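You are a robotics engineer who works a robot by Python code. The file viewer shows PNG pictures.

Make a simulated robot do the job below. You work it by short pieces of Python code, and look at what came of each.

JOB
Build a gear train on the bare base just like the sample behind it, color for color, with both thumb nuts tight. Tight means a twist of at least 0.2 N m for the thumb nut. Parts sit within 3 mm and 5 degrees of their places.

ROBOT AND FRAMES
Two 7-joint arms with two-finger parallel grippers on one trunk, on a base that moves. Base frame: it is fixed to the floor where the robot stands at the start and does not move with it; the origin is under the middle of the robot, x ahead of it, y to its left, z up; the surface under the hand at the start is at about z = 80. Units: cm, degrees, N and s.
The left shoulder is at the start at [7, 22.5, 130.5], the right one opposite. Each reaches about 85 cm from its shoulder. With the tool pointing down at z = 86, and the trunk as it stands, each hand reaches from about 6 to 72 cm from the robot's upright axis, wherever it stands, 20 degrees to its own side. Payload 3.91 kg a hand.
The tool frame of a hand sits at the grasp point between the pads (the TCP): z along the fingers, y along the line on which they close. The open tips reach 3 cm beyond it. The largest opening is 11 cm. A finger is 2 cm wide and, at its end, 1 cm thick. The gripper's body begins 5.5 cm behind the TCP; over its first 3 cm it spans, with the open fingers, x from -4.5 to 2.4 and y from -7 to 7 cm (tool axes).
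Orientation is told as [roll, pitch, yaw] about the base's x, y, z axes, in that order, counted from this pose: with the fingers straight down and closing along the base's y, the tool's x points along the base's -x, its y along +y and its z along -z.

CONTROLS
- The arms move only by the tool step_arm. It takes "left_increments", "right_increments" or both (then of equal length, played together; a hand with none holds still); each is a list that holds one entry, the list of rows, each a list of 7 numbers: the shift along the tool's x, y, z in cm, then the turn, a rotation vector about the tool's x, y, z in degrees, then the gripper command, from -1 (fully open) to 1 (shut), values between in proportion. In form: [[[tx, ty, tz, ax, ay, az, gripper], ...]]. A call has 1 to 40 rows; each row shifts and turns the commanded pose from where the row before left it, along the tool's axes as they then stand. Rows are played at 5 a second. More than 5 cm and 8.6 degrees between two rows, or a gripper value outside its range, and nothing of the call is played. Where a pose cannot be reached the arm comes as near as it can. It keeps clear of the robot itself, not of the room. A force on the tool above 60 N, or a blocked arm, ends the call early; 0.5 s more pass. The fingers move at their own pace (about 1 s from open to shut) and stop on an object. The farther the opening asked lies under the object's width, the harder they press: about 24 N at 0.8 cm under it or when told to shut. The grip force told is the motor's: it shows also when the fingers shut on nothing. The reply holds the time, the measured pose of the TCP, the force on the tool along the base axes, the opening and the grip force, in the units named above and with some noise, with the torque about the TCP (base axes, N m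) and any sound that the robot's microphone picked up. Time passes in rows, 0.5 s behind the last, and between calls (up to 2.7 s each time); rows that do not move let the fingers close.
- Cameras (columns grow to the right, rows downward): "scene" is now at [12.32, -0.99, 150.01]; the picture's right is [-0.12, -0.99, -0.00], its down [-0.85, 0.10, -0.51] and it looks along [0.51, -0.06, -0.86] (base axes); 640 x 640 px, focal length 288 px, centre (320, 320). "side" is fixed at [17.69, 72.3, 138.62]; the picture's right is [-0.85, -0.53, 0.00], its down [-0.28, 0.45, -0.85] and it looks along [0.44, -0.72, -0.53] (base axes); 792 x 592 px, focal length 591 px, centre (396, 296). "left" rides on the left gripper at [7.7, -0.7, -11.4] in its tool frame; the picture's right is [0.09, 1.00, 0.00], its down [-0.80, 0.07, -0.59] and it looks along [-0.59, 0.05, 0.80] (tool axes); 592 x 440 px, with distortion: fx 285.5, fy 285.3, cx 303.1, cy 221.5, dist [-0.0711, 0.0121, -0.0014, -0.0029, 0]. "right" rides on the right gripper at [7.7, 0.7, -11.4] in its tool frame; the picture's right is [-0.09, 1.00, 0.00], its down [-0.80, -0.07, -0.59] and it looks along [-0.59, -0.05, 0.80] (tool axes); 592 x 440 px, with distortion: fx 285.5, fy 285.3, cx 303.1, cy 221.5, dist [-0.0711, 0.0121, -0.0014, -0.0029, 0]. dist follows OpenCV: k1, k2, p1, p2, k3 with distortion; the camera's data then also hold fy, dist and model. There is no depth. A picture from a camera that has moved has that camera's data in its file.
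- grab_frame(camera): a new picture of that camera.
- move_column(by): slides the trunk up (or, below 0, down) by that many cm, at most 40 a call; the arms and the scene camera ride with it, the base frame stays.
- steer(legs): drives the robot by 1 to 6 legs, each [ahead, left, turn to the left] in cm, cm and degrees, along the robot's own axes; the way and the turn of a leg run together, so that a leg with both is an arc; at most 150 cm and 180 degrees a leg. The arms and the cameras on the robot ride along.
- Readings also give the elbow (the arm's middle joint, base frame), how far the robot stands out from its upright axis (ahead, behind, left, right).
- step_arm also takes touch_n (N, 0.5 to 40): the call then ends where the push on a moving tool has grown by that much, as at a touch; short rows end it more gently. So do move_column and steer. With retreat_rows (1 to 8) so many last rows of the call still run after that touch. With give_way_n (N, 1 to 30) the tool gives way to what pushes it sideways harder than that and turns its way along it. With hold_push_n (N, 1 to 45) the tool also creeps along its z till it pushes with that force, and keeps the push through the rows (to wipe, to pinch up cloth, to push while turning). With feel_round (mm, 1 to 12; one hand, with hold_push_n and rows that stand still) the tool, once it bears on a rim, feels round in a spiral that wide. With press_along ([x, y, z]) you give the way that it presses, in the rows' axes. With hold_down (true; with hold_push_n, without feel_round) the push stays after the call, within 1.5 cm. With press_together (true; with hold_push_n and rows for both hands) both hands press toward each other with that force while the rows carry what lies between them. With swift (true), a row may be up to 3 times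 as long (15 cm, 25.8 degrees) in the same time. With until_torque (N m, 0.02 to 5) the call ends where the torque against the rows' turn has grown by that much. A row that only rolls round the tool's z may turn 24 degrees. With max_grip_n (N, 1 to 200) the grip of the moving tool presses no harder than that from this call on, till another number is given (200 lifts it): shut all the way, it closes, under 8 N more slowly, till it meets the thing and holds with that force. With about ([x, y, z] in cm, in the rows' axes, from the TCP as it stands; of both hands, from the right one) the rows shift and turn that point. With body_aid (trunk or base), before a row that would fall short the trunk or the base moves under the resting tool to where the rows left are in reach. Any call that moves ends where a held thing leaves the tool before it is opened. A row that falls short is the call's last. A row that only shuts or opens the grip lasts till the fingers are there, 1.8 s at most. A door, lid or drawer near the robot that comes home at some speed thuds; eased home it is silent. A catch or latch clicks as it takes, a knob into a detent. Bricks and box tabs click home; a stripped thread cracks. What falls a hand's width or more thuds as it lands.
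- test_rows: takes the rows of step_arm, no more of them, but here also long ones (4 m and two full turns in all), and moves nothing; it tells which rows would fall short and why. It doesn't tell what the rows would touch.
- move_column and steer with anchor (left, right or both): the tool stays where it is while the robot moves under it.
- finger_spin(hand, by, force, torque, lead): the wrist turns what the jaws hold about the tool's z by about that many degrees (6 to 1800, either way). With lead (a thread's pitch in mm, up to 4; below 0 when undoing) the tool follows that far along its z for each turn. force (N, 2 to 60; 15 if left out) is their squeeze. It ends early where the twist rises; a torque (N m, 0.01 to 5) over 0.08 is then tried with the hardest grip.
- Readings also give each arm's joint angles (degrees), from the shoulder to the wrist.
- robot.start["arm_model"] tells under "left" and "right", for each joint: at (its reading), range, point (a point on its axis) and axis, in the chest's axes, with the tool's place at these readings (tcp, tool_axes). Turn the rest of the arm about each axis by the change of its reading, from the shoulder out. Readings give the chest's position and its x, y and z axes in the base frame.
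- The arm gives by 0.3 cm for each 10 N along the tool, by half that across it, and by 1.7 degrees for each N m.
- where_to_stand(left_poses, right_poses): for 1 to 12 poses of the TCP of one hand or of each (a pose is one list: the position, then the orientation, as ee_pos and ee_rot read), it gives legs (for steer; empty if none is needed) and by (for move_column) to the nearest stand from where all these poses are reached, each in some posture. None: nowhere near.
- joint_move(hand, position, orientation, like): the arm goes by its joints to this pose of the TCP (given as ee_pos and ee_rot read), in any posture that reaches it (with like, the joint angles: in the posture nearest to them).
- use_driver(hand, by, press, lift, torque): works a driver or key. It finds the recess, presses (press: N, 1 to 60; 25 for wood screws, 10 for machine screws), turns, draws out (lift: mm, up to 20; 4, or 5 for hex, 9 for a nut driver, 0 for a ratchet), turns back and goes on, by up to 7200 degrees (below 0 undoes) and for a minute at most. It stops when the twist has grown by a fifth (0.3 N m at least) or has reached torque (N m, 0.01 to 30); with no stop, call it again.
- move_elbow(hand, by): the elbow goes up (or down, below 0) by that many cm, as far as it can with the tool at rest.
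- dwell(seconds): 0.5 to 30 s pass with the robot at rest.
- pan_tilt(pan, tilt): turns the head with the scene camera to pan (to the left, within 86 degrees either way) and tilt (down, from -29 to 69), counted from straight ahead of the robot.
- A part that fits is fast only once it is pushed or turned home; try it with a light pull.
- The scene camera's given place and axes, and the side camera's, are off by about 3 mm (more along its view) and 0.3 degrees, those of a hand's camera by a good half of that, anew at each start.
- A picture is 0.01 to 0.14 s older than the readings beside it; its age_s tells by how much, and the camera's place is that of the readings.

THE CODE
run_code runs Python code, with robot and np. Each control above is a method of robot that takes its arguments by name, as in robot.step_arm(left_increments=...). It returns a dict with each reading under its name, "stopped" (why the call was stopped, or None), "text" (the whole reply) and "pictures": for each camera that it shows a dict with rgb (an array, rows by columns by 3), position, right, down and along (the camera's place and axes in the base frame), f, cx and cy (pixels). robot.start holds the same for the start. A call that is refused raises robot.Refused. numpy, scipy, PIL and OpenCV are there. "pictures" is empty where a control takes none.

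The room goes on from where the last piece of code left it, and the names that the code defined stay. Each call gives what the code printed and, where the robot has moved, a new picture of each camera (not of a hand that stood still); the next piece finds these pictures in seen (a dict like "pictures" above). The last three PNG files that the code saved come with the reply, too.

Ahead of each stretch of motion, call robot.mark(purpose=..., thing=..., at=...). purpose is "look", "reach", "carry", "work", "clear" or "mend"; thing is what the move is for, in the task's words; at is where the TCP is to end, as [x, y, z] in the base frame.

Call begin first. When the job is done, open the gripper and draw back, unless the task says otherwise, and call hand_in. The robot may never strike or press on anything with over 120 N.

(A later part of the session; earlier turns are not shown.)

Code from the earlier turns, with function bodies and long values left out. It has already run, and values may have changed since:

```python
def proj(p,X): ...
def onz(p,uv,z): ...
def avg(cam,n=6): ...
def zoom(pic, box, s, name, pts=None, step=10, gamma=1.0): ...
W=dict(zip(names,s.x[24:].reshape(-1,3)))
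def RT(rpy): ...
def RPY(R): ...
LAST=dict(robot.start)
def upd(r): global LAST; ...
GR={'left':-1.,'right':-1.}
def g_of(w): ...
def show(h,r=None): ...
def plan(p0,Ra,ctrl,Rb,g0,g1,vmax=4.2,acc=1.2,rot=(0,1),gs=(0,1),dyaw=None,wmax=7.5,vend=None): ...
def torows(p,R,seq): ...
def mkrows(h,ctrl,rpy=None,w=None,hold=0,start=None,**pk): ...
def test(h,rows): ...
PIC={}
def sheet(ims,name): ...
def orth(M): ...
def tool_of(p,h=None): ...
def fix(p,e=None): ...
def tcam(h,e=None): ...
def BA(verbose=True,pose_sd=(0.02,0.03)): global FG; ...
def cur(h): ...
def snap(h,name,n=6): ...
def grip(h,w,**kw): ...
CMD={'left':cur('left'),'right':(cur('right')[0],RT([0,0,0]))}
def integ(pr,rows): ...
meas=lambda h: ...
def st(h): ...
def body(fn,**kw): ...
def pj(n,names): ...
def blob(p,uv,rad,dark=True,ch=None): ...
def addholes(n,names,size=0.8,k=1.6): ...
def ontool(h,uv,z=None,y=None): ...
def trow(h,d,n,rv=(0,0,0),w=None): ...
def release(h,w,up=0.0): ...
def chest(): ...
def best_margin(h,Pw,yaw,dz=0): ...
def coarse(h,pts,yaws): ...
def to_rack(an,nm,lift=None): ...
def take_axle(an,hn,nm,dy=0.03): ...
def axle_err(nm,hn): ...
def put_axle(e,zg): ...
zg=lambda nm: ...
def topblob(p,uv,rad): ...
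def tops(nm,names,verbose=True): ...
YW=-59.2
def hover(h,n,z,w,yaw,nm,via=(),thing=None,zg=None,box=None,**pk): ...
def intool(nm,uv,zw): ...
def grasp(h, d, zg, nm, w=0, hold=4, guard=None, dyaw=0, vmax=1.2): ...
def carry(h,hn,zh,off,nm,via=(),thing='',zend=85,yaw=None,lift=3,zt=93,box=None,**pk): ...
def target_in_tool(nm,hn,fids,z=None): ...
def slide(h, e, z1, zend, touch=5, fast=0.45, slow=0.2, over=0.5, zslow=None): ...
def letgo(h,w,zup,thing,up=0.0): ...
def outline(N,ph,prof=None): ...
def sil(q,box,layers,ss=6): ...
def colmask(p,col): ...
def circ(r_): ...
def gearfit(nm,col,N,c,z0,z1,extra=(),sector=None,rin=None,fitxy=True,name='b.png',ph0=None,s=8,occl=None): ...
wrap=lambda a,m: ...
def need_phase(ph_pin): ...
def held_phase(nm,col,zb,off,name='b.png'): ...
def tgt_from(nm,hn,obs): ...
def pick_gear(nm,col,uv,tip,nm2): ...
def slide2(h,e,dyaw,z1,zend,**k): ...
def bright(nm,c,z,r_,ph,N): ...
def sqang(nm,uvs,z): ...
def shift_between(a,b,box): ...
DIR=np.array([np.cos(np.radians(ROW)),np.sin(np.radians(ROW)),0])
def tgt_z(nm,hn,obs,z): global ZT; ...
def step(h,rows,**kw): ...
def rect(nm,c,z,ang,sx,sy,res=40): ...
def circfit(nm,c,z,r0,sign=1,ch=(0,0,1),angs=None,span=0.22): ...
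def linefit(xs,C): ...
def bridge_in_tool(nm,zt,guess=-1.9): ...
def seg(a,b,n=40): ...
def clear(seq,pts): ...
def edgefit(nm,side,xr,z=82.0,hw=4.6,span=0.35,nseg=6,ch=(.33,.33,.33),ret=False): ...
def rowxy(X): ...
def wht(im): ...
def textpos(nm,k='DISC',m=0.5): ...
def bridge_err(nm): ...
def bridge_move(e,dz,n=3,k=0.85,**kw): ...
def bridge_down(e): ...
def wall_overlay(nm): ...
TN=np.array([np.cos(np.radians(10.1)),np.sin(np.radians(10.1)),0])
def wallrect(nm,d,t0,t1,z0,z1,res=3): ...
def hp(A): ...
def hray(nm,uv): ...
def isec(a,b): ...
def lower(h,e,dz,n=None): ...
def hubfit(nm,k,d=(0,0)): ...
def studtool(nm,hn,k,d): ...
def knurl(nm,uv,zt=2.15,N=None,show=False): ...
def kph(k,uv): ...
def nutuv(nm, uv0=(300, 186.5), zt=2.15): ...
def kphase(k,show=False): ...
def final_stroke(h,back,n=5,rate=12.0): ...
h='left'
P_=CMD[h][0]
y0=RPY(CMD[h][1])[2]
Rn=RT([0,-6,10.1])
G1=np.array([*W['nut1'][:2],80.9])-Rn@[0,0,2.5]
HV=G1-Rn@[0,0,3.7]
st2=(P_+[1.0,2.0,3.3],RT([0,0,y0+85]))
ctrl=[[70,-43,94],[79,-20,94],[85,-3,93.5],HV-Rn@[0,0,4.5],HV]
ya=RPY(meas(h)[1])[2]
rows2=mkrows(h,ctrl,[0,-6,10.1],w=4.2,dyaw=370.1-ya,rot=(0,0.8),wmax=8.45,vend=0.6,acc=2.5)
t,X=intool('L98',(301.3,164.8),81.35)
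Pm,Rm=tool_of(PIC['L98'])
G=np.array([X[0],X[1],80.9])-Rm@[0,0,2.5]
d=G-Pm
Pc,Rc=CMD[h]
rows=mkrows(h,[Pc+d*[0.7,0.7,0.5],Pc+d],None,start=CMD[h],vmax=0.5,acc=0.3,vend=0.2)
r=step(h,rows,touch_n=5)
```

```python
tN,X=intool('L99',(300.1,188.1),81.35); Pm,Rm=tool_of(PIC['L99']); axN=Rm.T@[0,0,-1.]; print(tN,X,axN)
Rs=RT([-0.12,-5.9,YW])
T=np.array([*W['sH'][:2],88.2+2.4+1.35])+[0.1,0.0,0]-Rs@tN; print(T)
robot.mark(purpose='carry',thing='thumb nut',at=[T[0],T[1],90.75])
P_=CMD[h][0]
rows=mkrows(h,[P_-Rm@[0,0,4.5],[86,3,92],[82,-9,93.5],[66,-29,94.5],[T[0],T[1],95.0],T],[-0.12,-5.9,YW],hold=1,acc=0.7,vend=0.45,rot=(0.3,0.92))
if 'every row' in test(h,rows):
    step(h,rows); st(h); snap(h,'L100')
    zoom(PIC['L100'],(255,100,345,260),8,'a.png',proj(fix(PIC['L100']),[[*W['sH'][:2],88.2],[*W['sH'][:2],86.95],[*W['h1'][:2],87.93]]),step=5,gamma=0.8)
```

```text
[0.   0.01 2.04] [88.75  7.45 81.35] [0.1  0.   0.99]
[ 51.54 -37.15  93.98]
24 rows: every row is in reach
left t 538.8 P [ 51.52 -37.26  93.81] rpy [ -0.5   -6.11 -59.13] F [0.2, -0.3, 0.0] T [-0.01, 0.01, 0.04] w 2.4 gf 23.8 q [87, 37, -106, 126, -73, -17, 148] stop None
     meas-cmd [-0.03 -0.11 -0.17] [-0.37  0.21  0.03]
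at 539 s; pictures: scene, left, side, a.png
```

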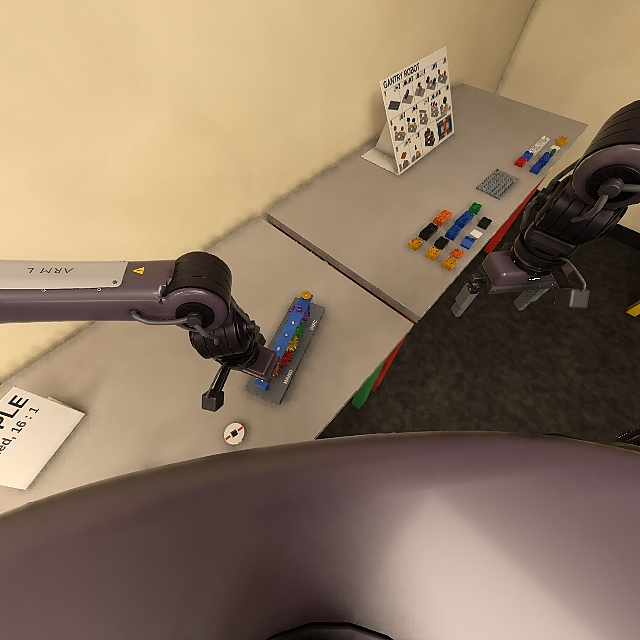

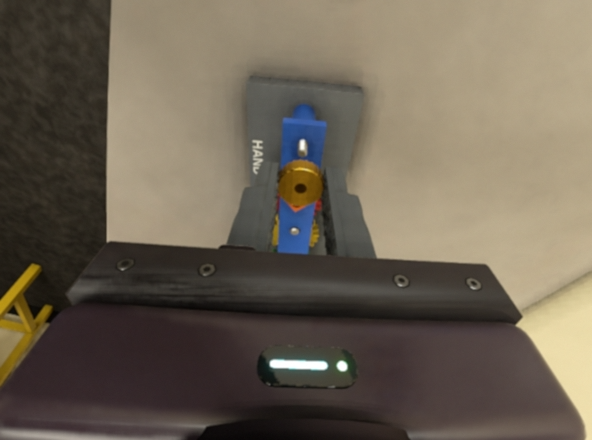

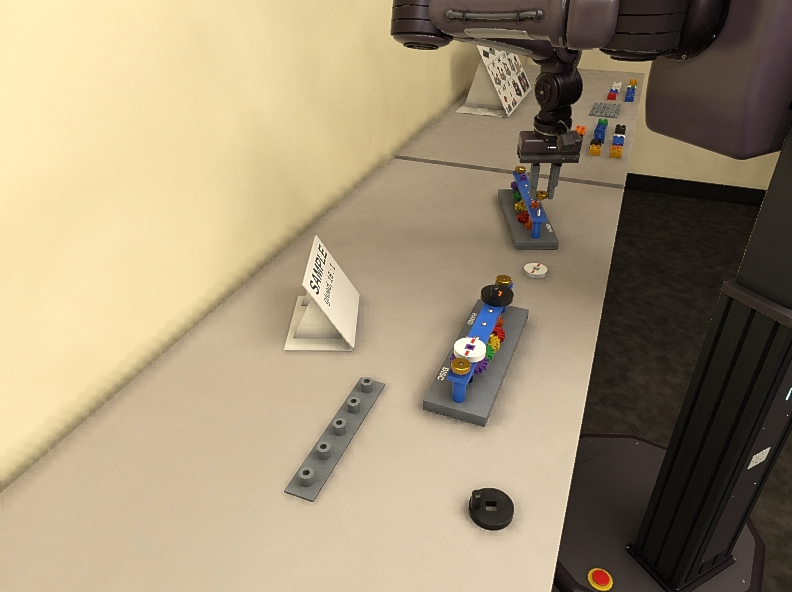

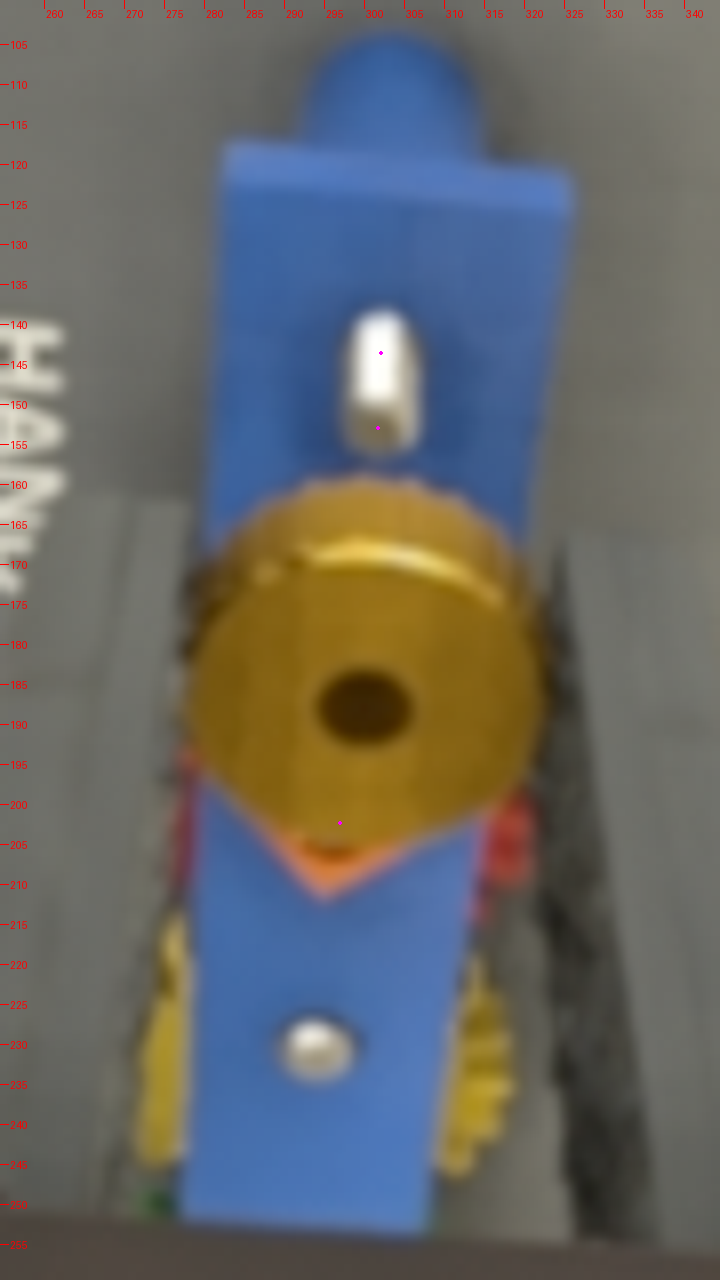

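```python
nm='L100'; Pm,Rm=tool_of(PIC[nm]); q=fix(PIC[nm])
def nutbot(nm,uv):
    Pm,Rm=tool_of(PIC[nm]); t=ontool('left',uv,z=2.04); return Pm+Rm@(t+1.35*axN)
S_top=onz(q,(302.1,152.9),88.2); S_base=onz(q,(302.5,138.0),86.95)+0.3*np.r_[DIR[:2],0]
nb=nutbot(nm,(300.1,187.8)); print(S_top,S_base,nb,'axis',Rm@axN)
B1=onz(q,(282.4,122.3),86.95); B2=onz(q,(326,126.3),86.95); print(B1,B2,(B1+B2)/2-S_top)
e=(S_top+S_base)/2-nb; print('err',e)
```

```text
[ 51.57 -37.31  88.2 ] [ 51.49 -37.24  86.95] [ 51.6  -37.44  90.43] axis [-0.   -0.01 -1.  ]
[ 49.69 -36.86  86.95] [ 52.08 -35.43  86.95] [-0.69  1.16 -1.25]
err [-0.07  0.17 -2.85]
at 539 s; pictures: none, as the robot has not moved
```

```python
def lowerw(h,e,dz,**kw):
    P_,R=CMD[h]; tgt=P_+[e[0],e[1],-dz]
    return step(h,mkrows(h,[[tgt[0],tgt[1],P_[2]-dz/2],tgt],None,start=CMD[h],vmax=0.8,acc=0.3,vend=0.2),**kw)
lowerw(h,(-0.05,0.13),1.8); st(h); snap(h,'L101')
zoom(PIC['L101'],(255,100,345,260),8,'a.png',proj(fix(PIC['L101']),[[*S_top[:2],88.2],[*S_base[:2],86.95],B1,B2]),step=5,gamma=0.8)
print(nutbot('L101',(300.1,187.8)))
```

```text
left t 540.1 P [ 51.48 -37.06  91.91] rpy [ -0.48  -6.07 -59.13] F [-0.1, 0.9, -0.3] T [-0.02, -0.03, 0.02] w 2.4 gf 23.6 q [85, 37, -107, 124, -71, -20, 146] stop None
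     meas-cmd [-0.02 -0.04 -0.27] [-0.33  0.22  0.03]
[ 51.56 -37.24  88.53]
at 540 s; pictures: scene, left, side, a.png
```

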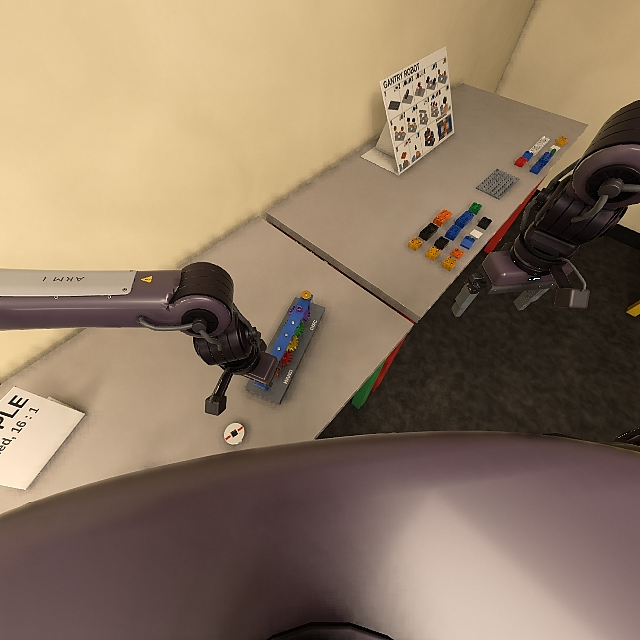

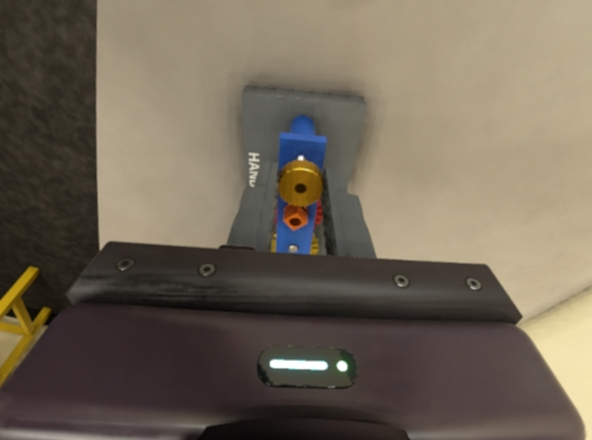

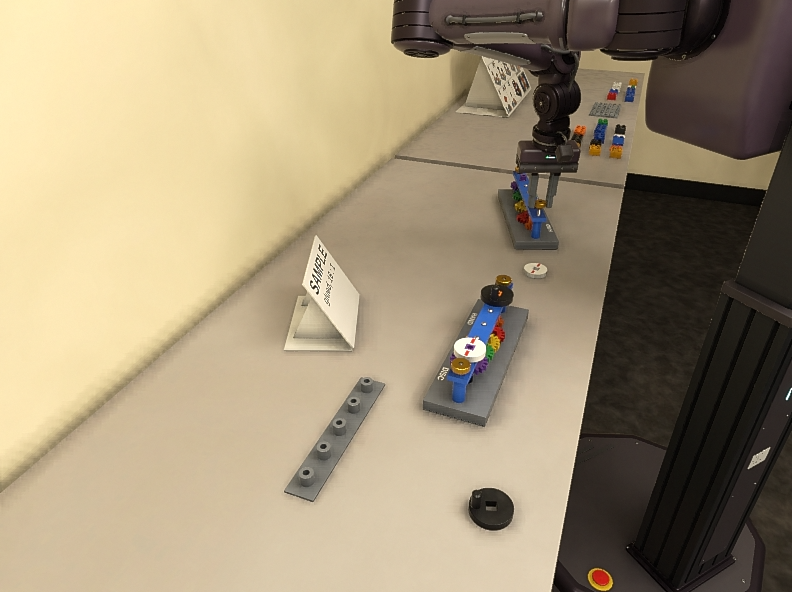

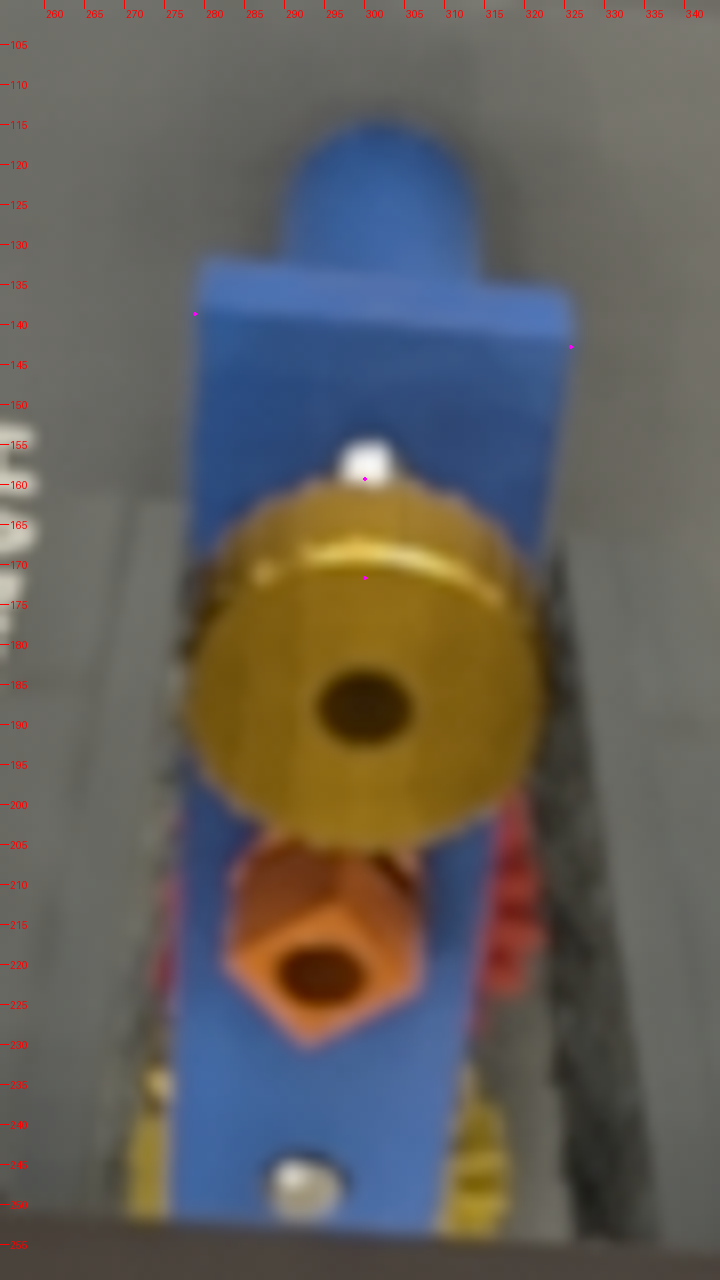

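```python
Rc=CMD[h][1]; d=Rc.T@np.array([-0.02,0.0,-1.5])
r=step(h,trow(h,d,11),touch_n=3); st(h); snap(h,'L102'); print(nutbot('L102',(300.1,187.8)))
zoom(PIC['L102'],(255,100,345,260),8,'a.png',step=5,gamma=0.8)
```

```text
left t 542.7 P [ 51.48 -37.16  90.68] rpy [ -0.58  -6.08 -59.18] F [-1.4, -1.0, -2.0] T [-0.02, 0.08, 0.01] w 2.4 gf 23.8 q [84, 36, -108, 122, -69, -21, 144] stop stopped in row 11 (left hand): the force on the tool changed by as much as was asked; the commanded pose now lies on the row's line, as far along as the tool got
   >> stopped in row 11 (left hand): the force on the tool changed by as much as was asked; the commanded pose now lies on the row's line, as far along as the tool got
     meas-cmd [0. 0. 0.] [-0.39  0.3  -0.03]
[ 51.56 -37.34  87.3 ]
at 543 s; pictures: scene, left, side, a.png
```

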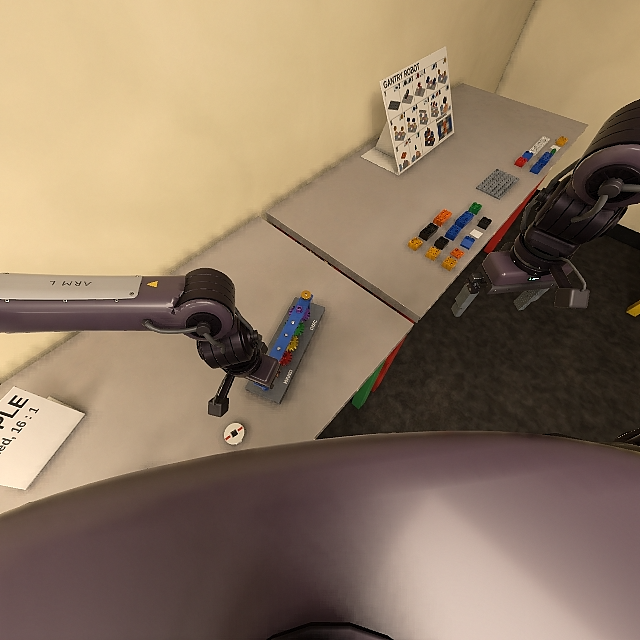

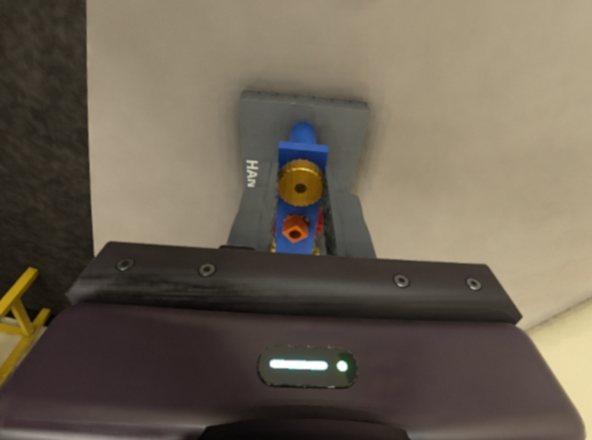

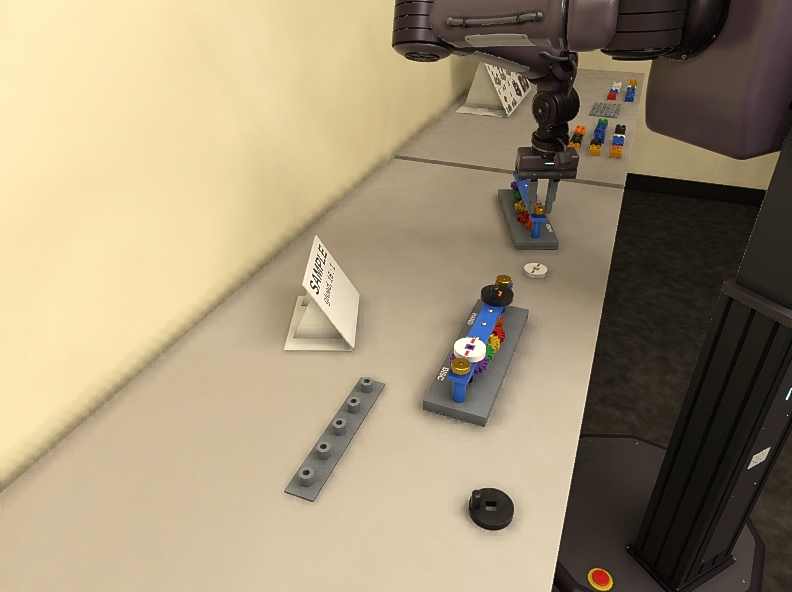

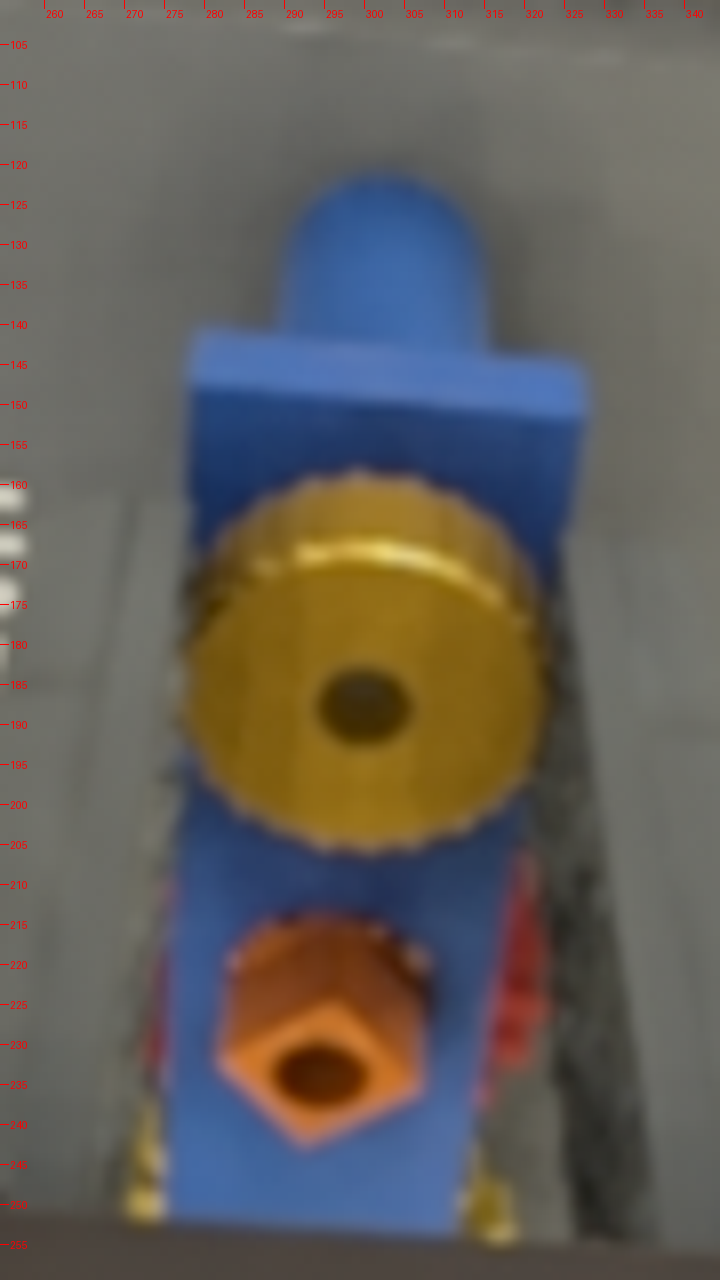

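```python
nb=nutbot('L102',(300.1,187.8))
robot.mark(purpose='work',thing='thumb nut',at=[nb[0],nb[1],90.35])
g=g_of(3.6)
rows=[[0,0,0,0,0,0,g]]
GR[h]=g
rows+=mkrows(h,[[nb[0],nb[1],90.85]],[0,0,-55],start=CMD[h],w=3.6,wmax=3,acc=2)
print(len(rows)); step(h,rows); st(h); snap(h,'L103')
print(LAST.get("left joints allow a turn about the tool's z of"))
zoom(PIC['L103'],(245,130,355,240),9,'a.png',step=5,gamma=0.8)
def stroke(ang=300,lead=0.1):
    a=[ang/26]+[ang/13]*12+[ang/26]
    return [[0,0,0,0,0,0,1.0]]+[[0,0,lead*x/360,0,0,x,1.0] for x in a], [[0,0,0,0,0,0,g]]+[[0,0,0,0,0,-x,g] for x in a]
f_,b_=stroke()
try: test(h,f_+b_)
except Exception as e: print(e)
```

```text
6
left t 544.8 P [ 51.59 -37.28  90.88] rpy [ -0.21  -0.25 -55.16] F [0.6, 0.2, 0.1] T [0.0, -0.03, -0.01] w 3.59 gf 0.0 q [87, 32, -111, 118, -71, -13, 150] stop None
     meas-cmd [0.03 0.06 0.03] [-0.32  0.03 -0.16]
[330.0, -20.0]
30 rows: every row is in reach
at 545 s; pictures: scene, left, side, a.png
```

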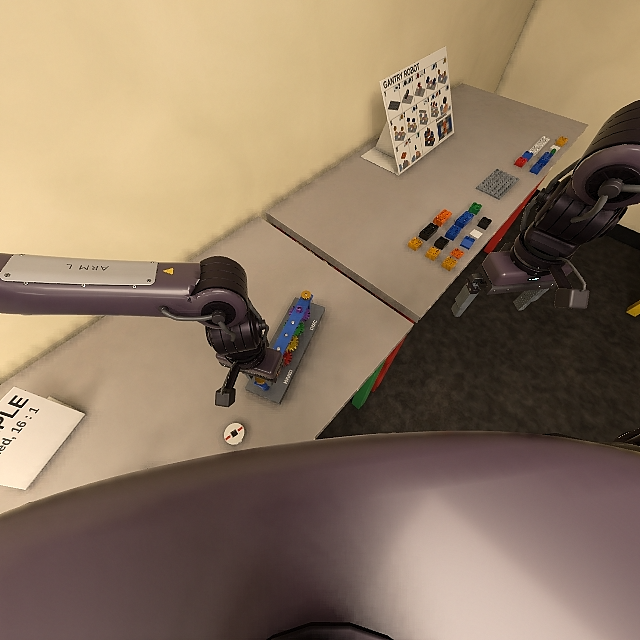

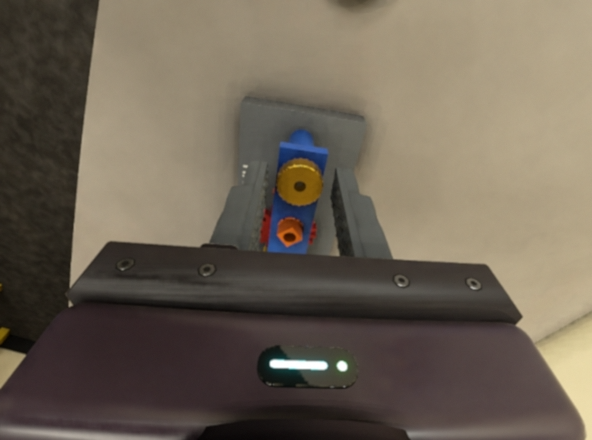

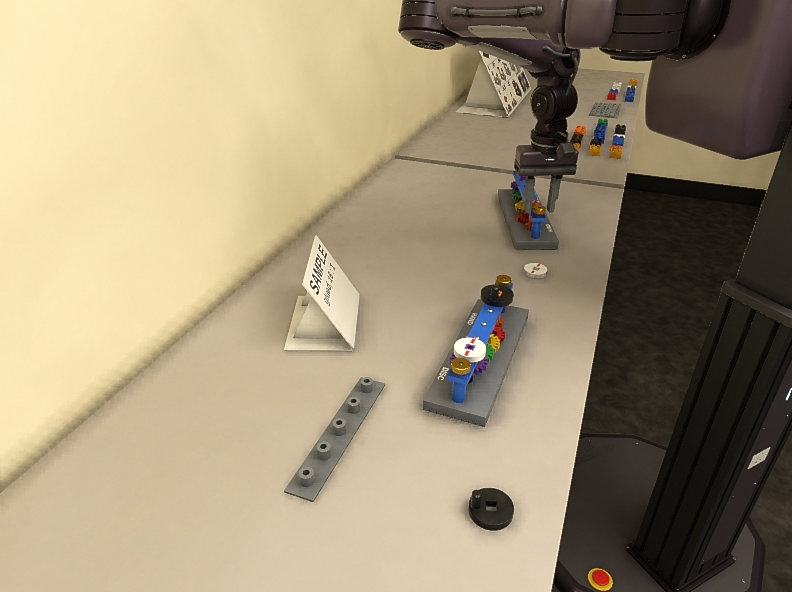

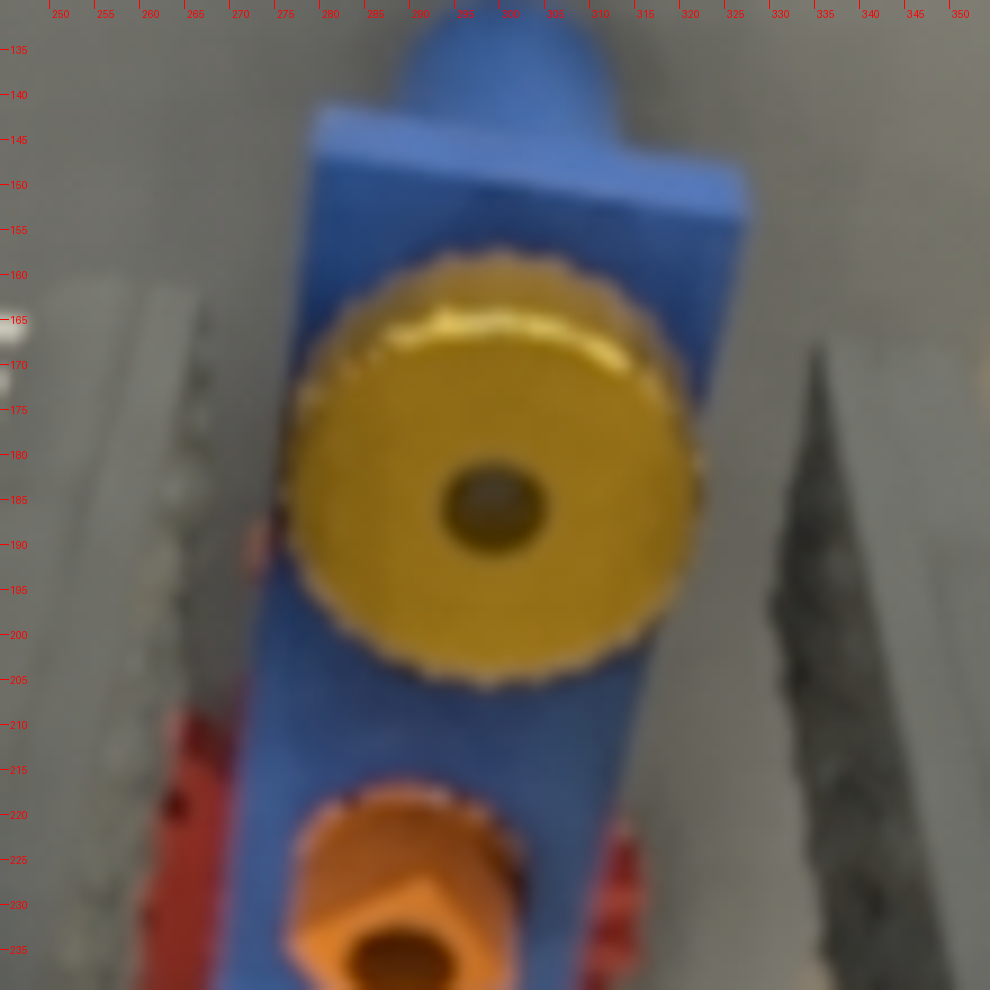

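```python
for i in range(4):
    r=step(h,f_+b_,until_torque=0.15); st(h)
    if r['stopped']: break
snap(h,'L104'); zoom(PIC['L104'],(245,130,355,240),9,'a.png',step=5,gamma=0.8)
```

```text
left t 552.2 P [ 51.64 -37.18  90.86] rpy [  0.06  -0.19 -54.96] F [-1.0, 0.6, 0.1] T [0.03, 0.02, -0.03] w 3.6 gf 0.0 q [85, 32, -108, 118, -73, -14, 150] stop None
     meas-cmd [0.08 0.16 0.09] [-0.12 -0.16  0.04]
left t 559.6 P [ 51.58 -37.22  90.59] rpy [ -0.02   0.03 -55.05] F [-0.3, 0.0, 0.6] T [0.0, -0.02, 0.04] w 3.6 gf 0.0 q [84, 32, -108, 118, -74, -14, 149] stop None
     meas-cmd [ 0.02  0.13 -0.1 ] [ 0.01  0.04 -0.05]
left t 566.9 P [ 51.62 -37.13  90.65] rpy [ -0.01  -0.21 -54.95] F [0.1, 0.2, 0.6] T [-0.01, -0.01, 0.01] w 3.6 gf 0.1 q [84, 33, -108, 118, -74, -14, 150] stop None
     meas-cmd [0.06 0.22 0.05] [-0.18 -0.11  0.05]
left t 574.2 P [ 51.73 -37.25  90.44] rpy [  0.05  -0.22 -54.55] F [-0.2, 0.2, -0.3] T [-0.02, 0.0, -0.02] w 3.58 gf 0.0 q [84, 33, -107, 118, -74, -15, 149] stop None
     meas-cmd [ 0.16  0.09 -0.08] [-0.15 -0.17  0.45]
at 574 s; pictures: scene, left, side, a.png
```

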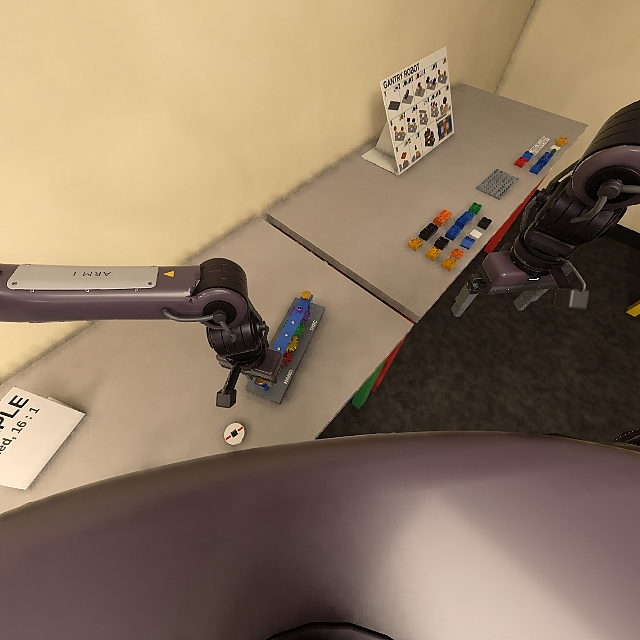

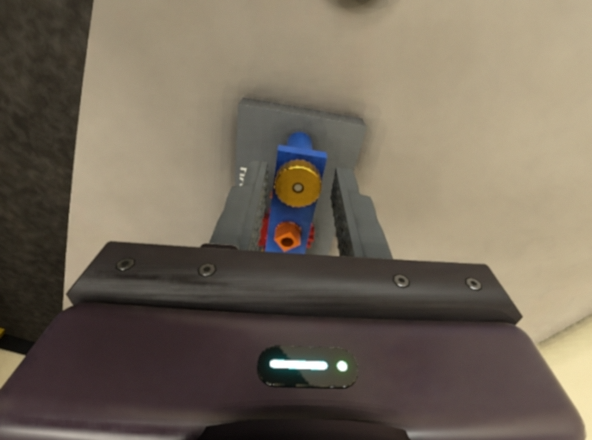

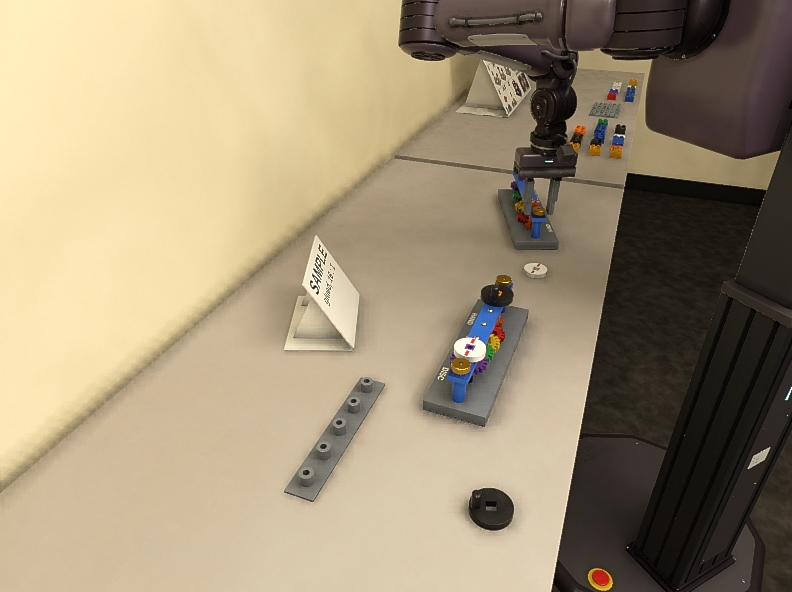

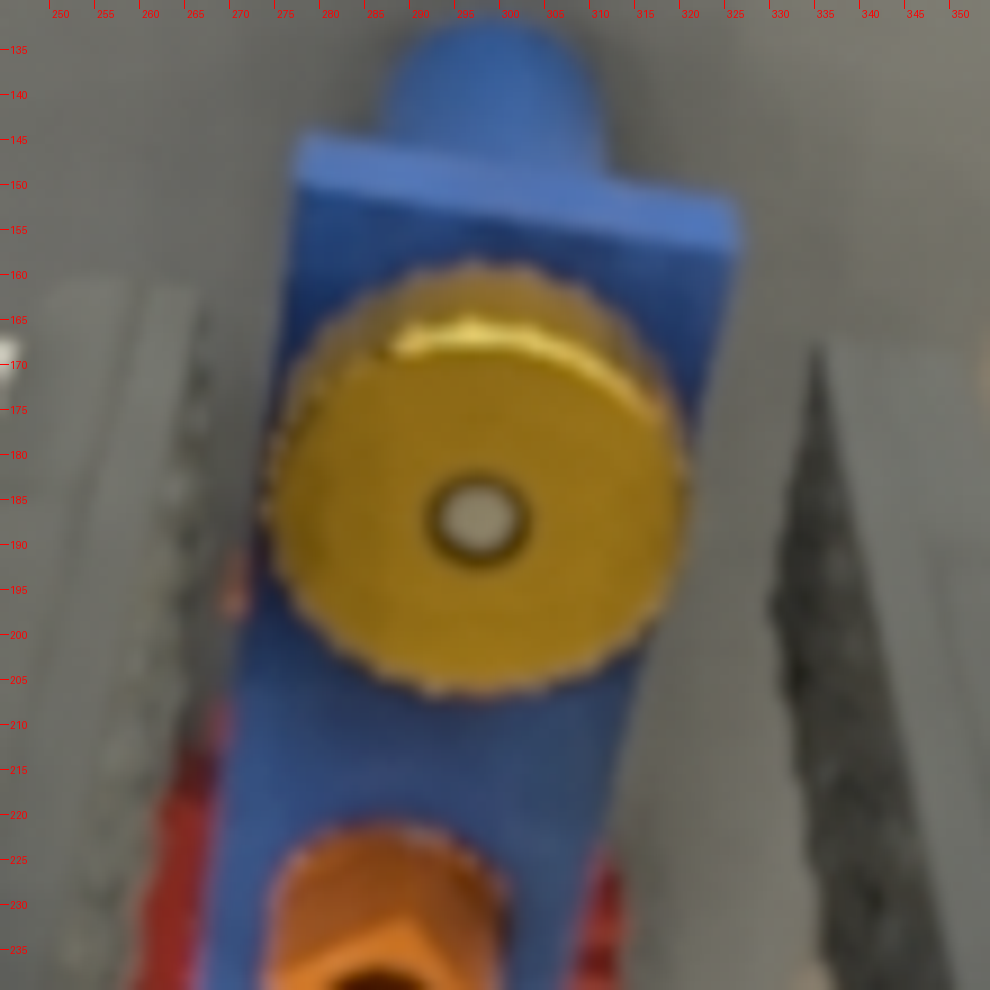

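```python
rows=[[0,-0.08,0,0,0,0,g],[0,0,0,0,0,0,1.0]]+[[0,0,0.1*15/360,0,0,15.0,1.0]]*20
y_a=RPY(CMD[h][1])[2]
r=step(h,rows,until_torque=0.25); st(h); print(r.get("left joints allow a turn about the tool's z of"))
print('turned',(y_a-RPY(cur(h)[1])[2])%360)
snap(h,'L105',n=10); zoom(PIC['L105'],(245,130,355,240),9,'a.png',step=5,gamma=0.8); kphase('L105')
```

```text
left t 579.3 P [ 51.54 -37.23  90.38] rpy [-0.05  0.18 27.44] F [1.5, 1.8, 1.7] T [0.06, 0.01, -0.01] w 2.33 gf 24.5 q [101, 24, -127, 119, -57, -6, -122] stop stopped in row 22 (left hand): the torque grew by the amount asked; the commanded pose is now the measured one
   >> stopped in row 22 (left hand): the torque grew by the amount asked; the commanded pose is now the measured one
     meas-cmd [0. 0. 0.] [0. 0. 0.]
[60.0, -300.0]
turned 277.55767491231495
L105 [300.  187.7] [(0.14, 14.9), (0.59, 0.5), (1.53, 0.6)]
at 579 s; pictures: scene, left, side, a.png
```

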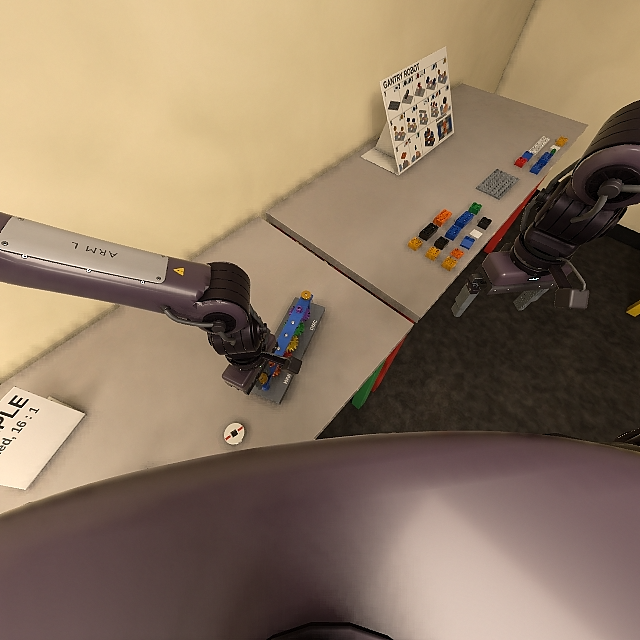

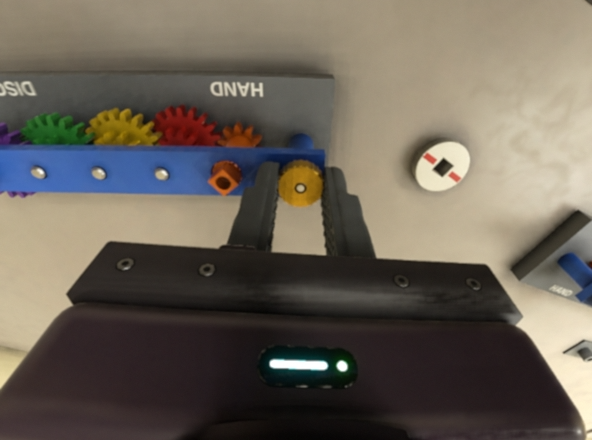

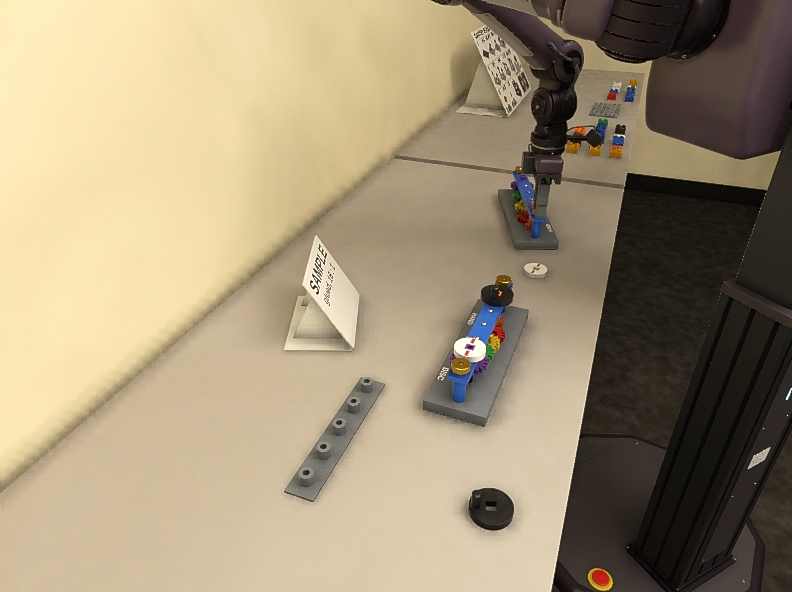

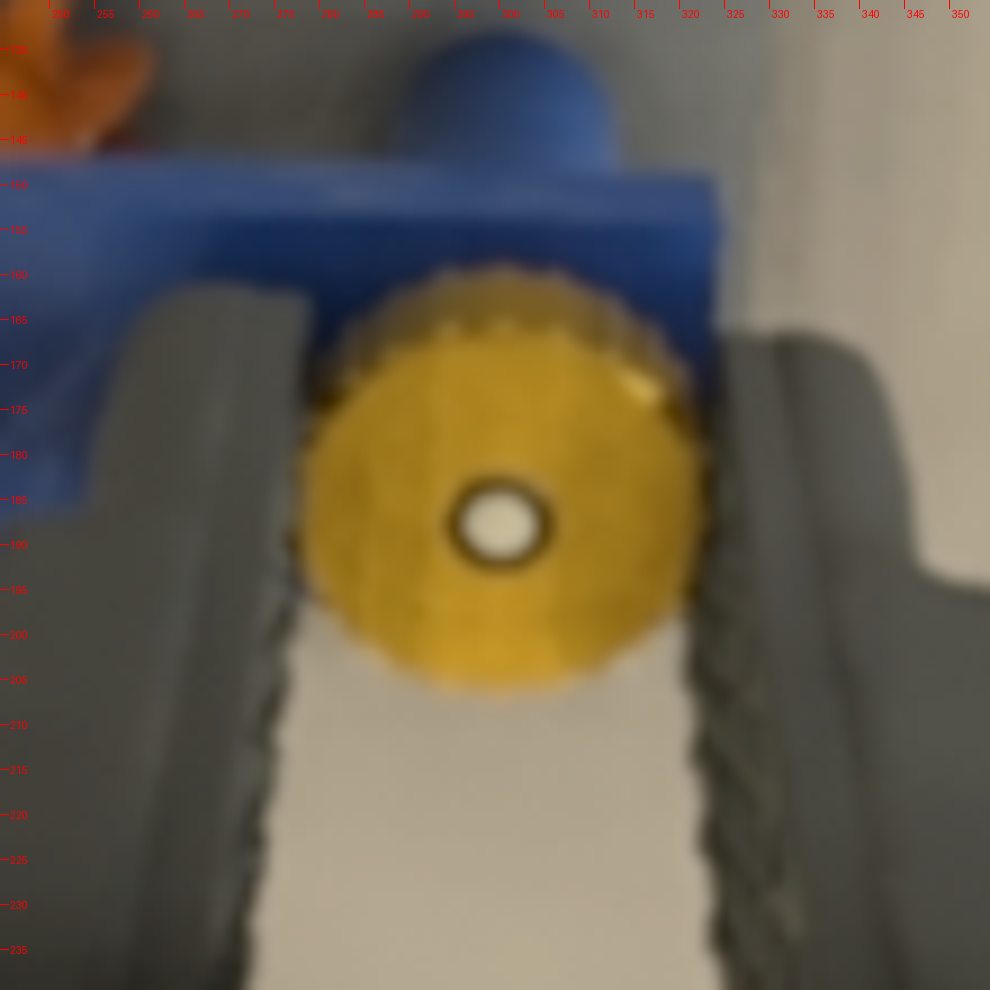

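```python
rows=[[0,0,0,0,0,14.0,1.0]]*3+[[0,0,0,0,0,9.0,g],[0,0,0,0,0,4.0,g]]
if 'every row' in test(h,rows):
    r=step(h,rows); st(h); snap(h,'L106',n=10); zoom(PIC['L106'],(245,130,355,240),9,'a.png',step=5,gamma=0.8); kphase('L106')
    zoom(PIC['L105'],(405,125,485,205),12,'b.png',step=5)
```

```text
5 rows: every row is in reach
left t 580.9 P [ 51.53 -37.25  90.36] rpy [ -0.04   0.05 -27.15] F [-0.3, 0.3, -0.1] T [0.0, 0.0, -0.02] w 3.64 gf 0.1 q [110, 16, -138, 121, -45, -2, -172] stop None
     meas-cmd [-0.02 -0.02 -0.01] [ 0.11 -0.07  0.41]
L106 [300.4 188.3] [(0.39, 14.1), (0.63, 14.4), (1.26, 0.2)]
at 581 s; pictures: scene, left, side, a.png, b.png
```

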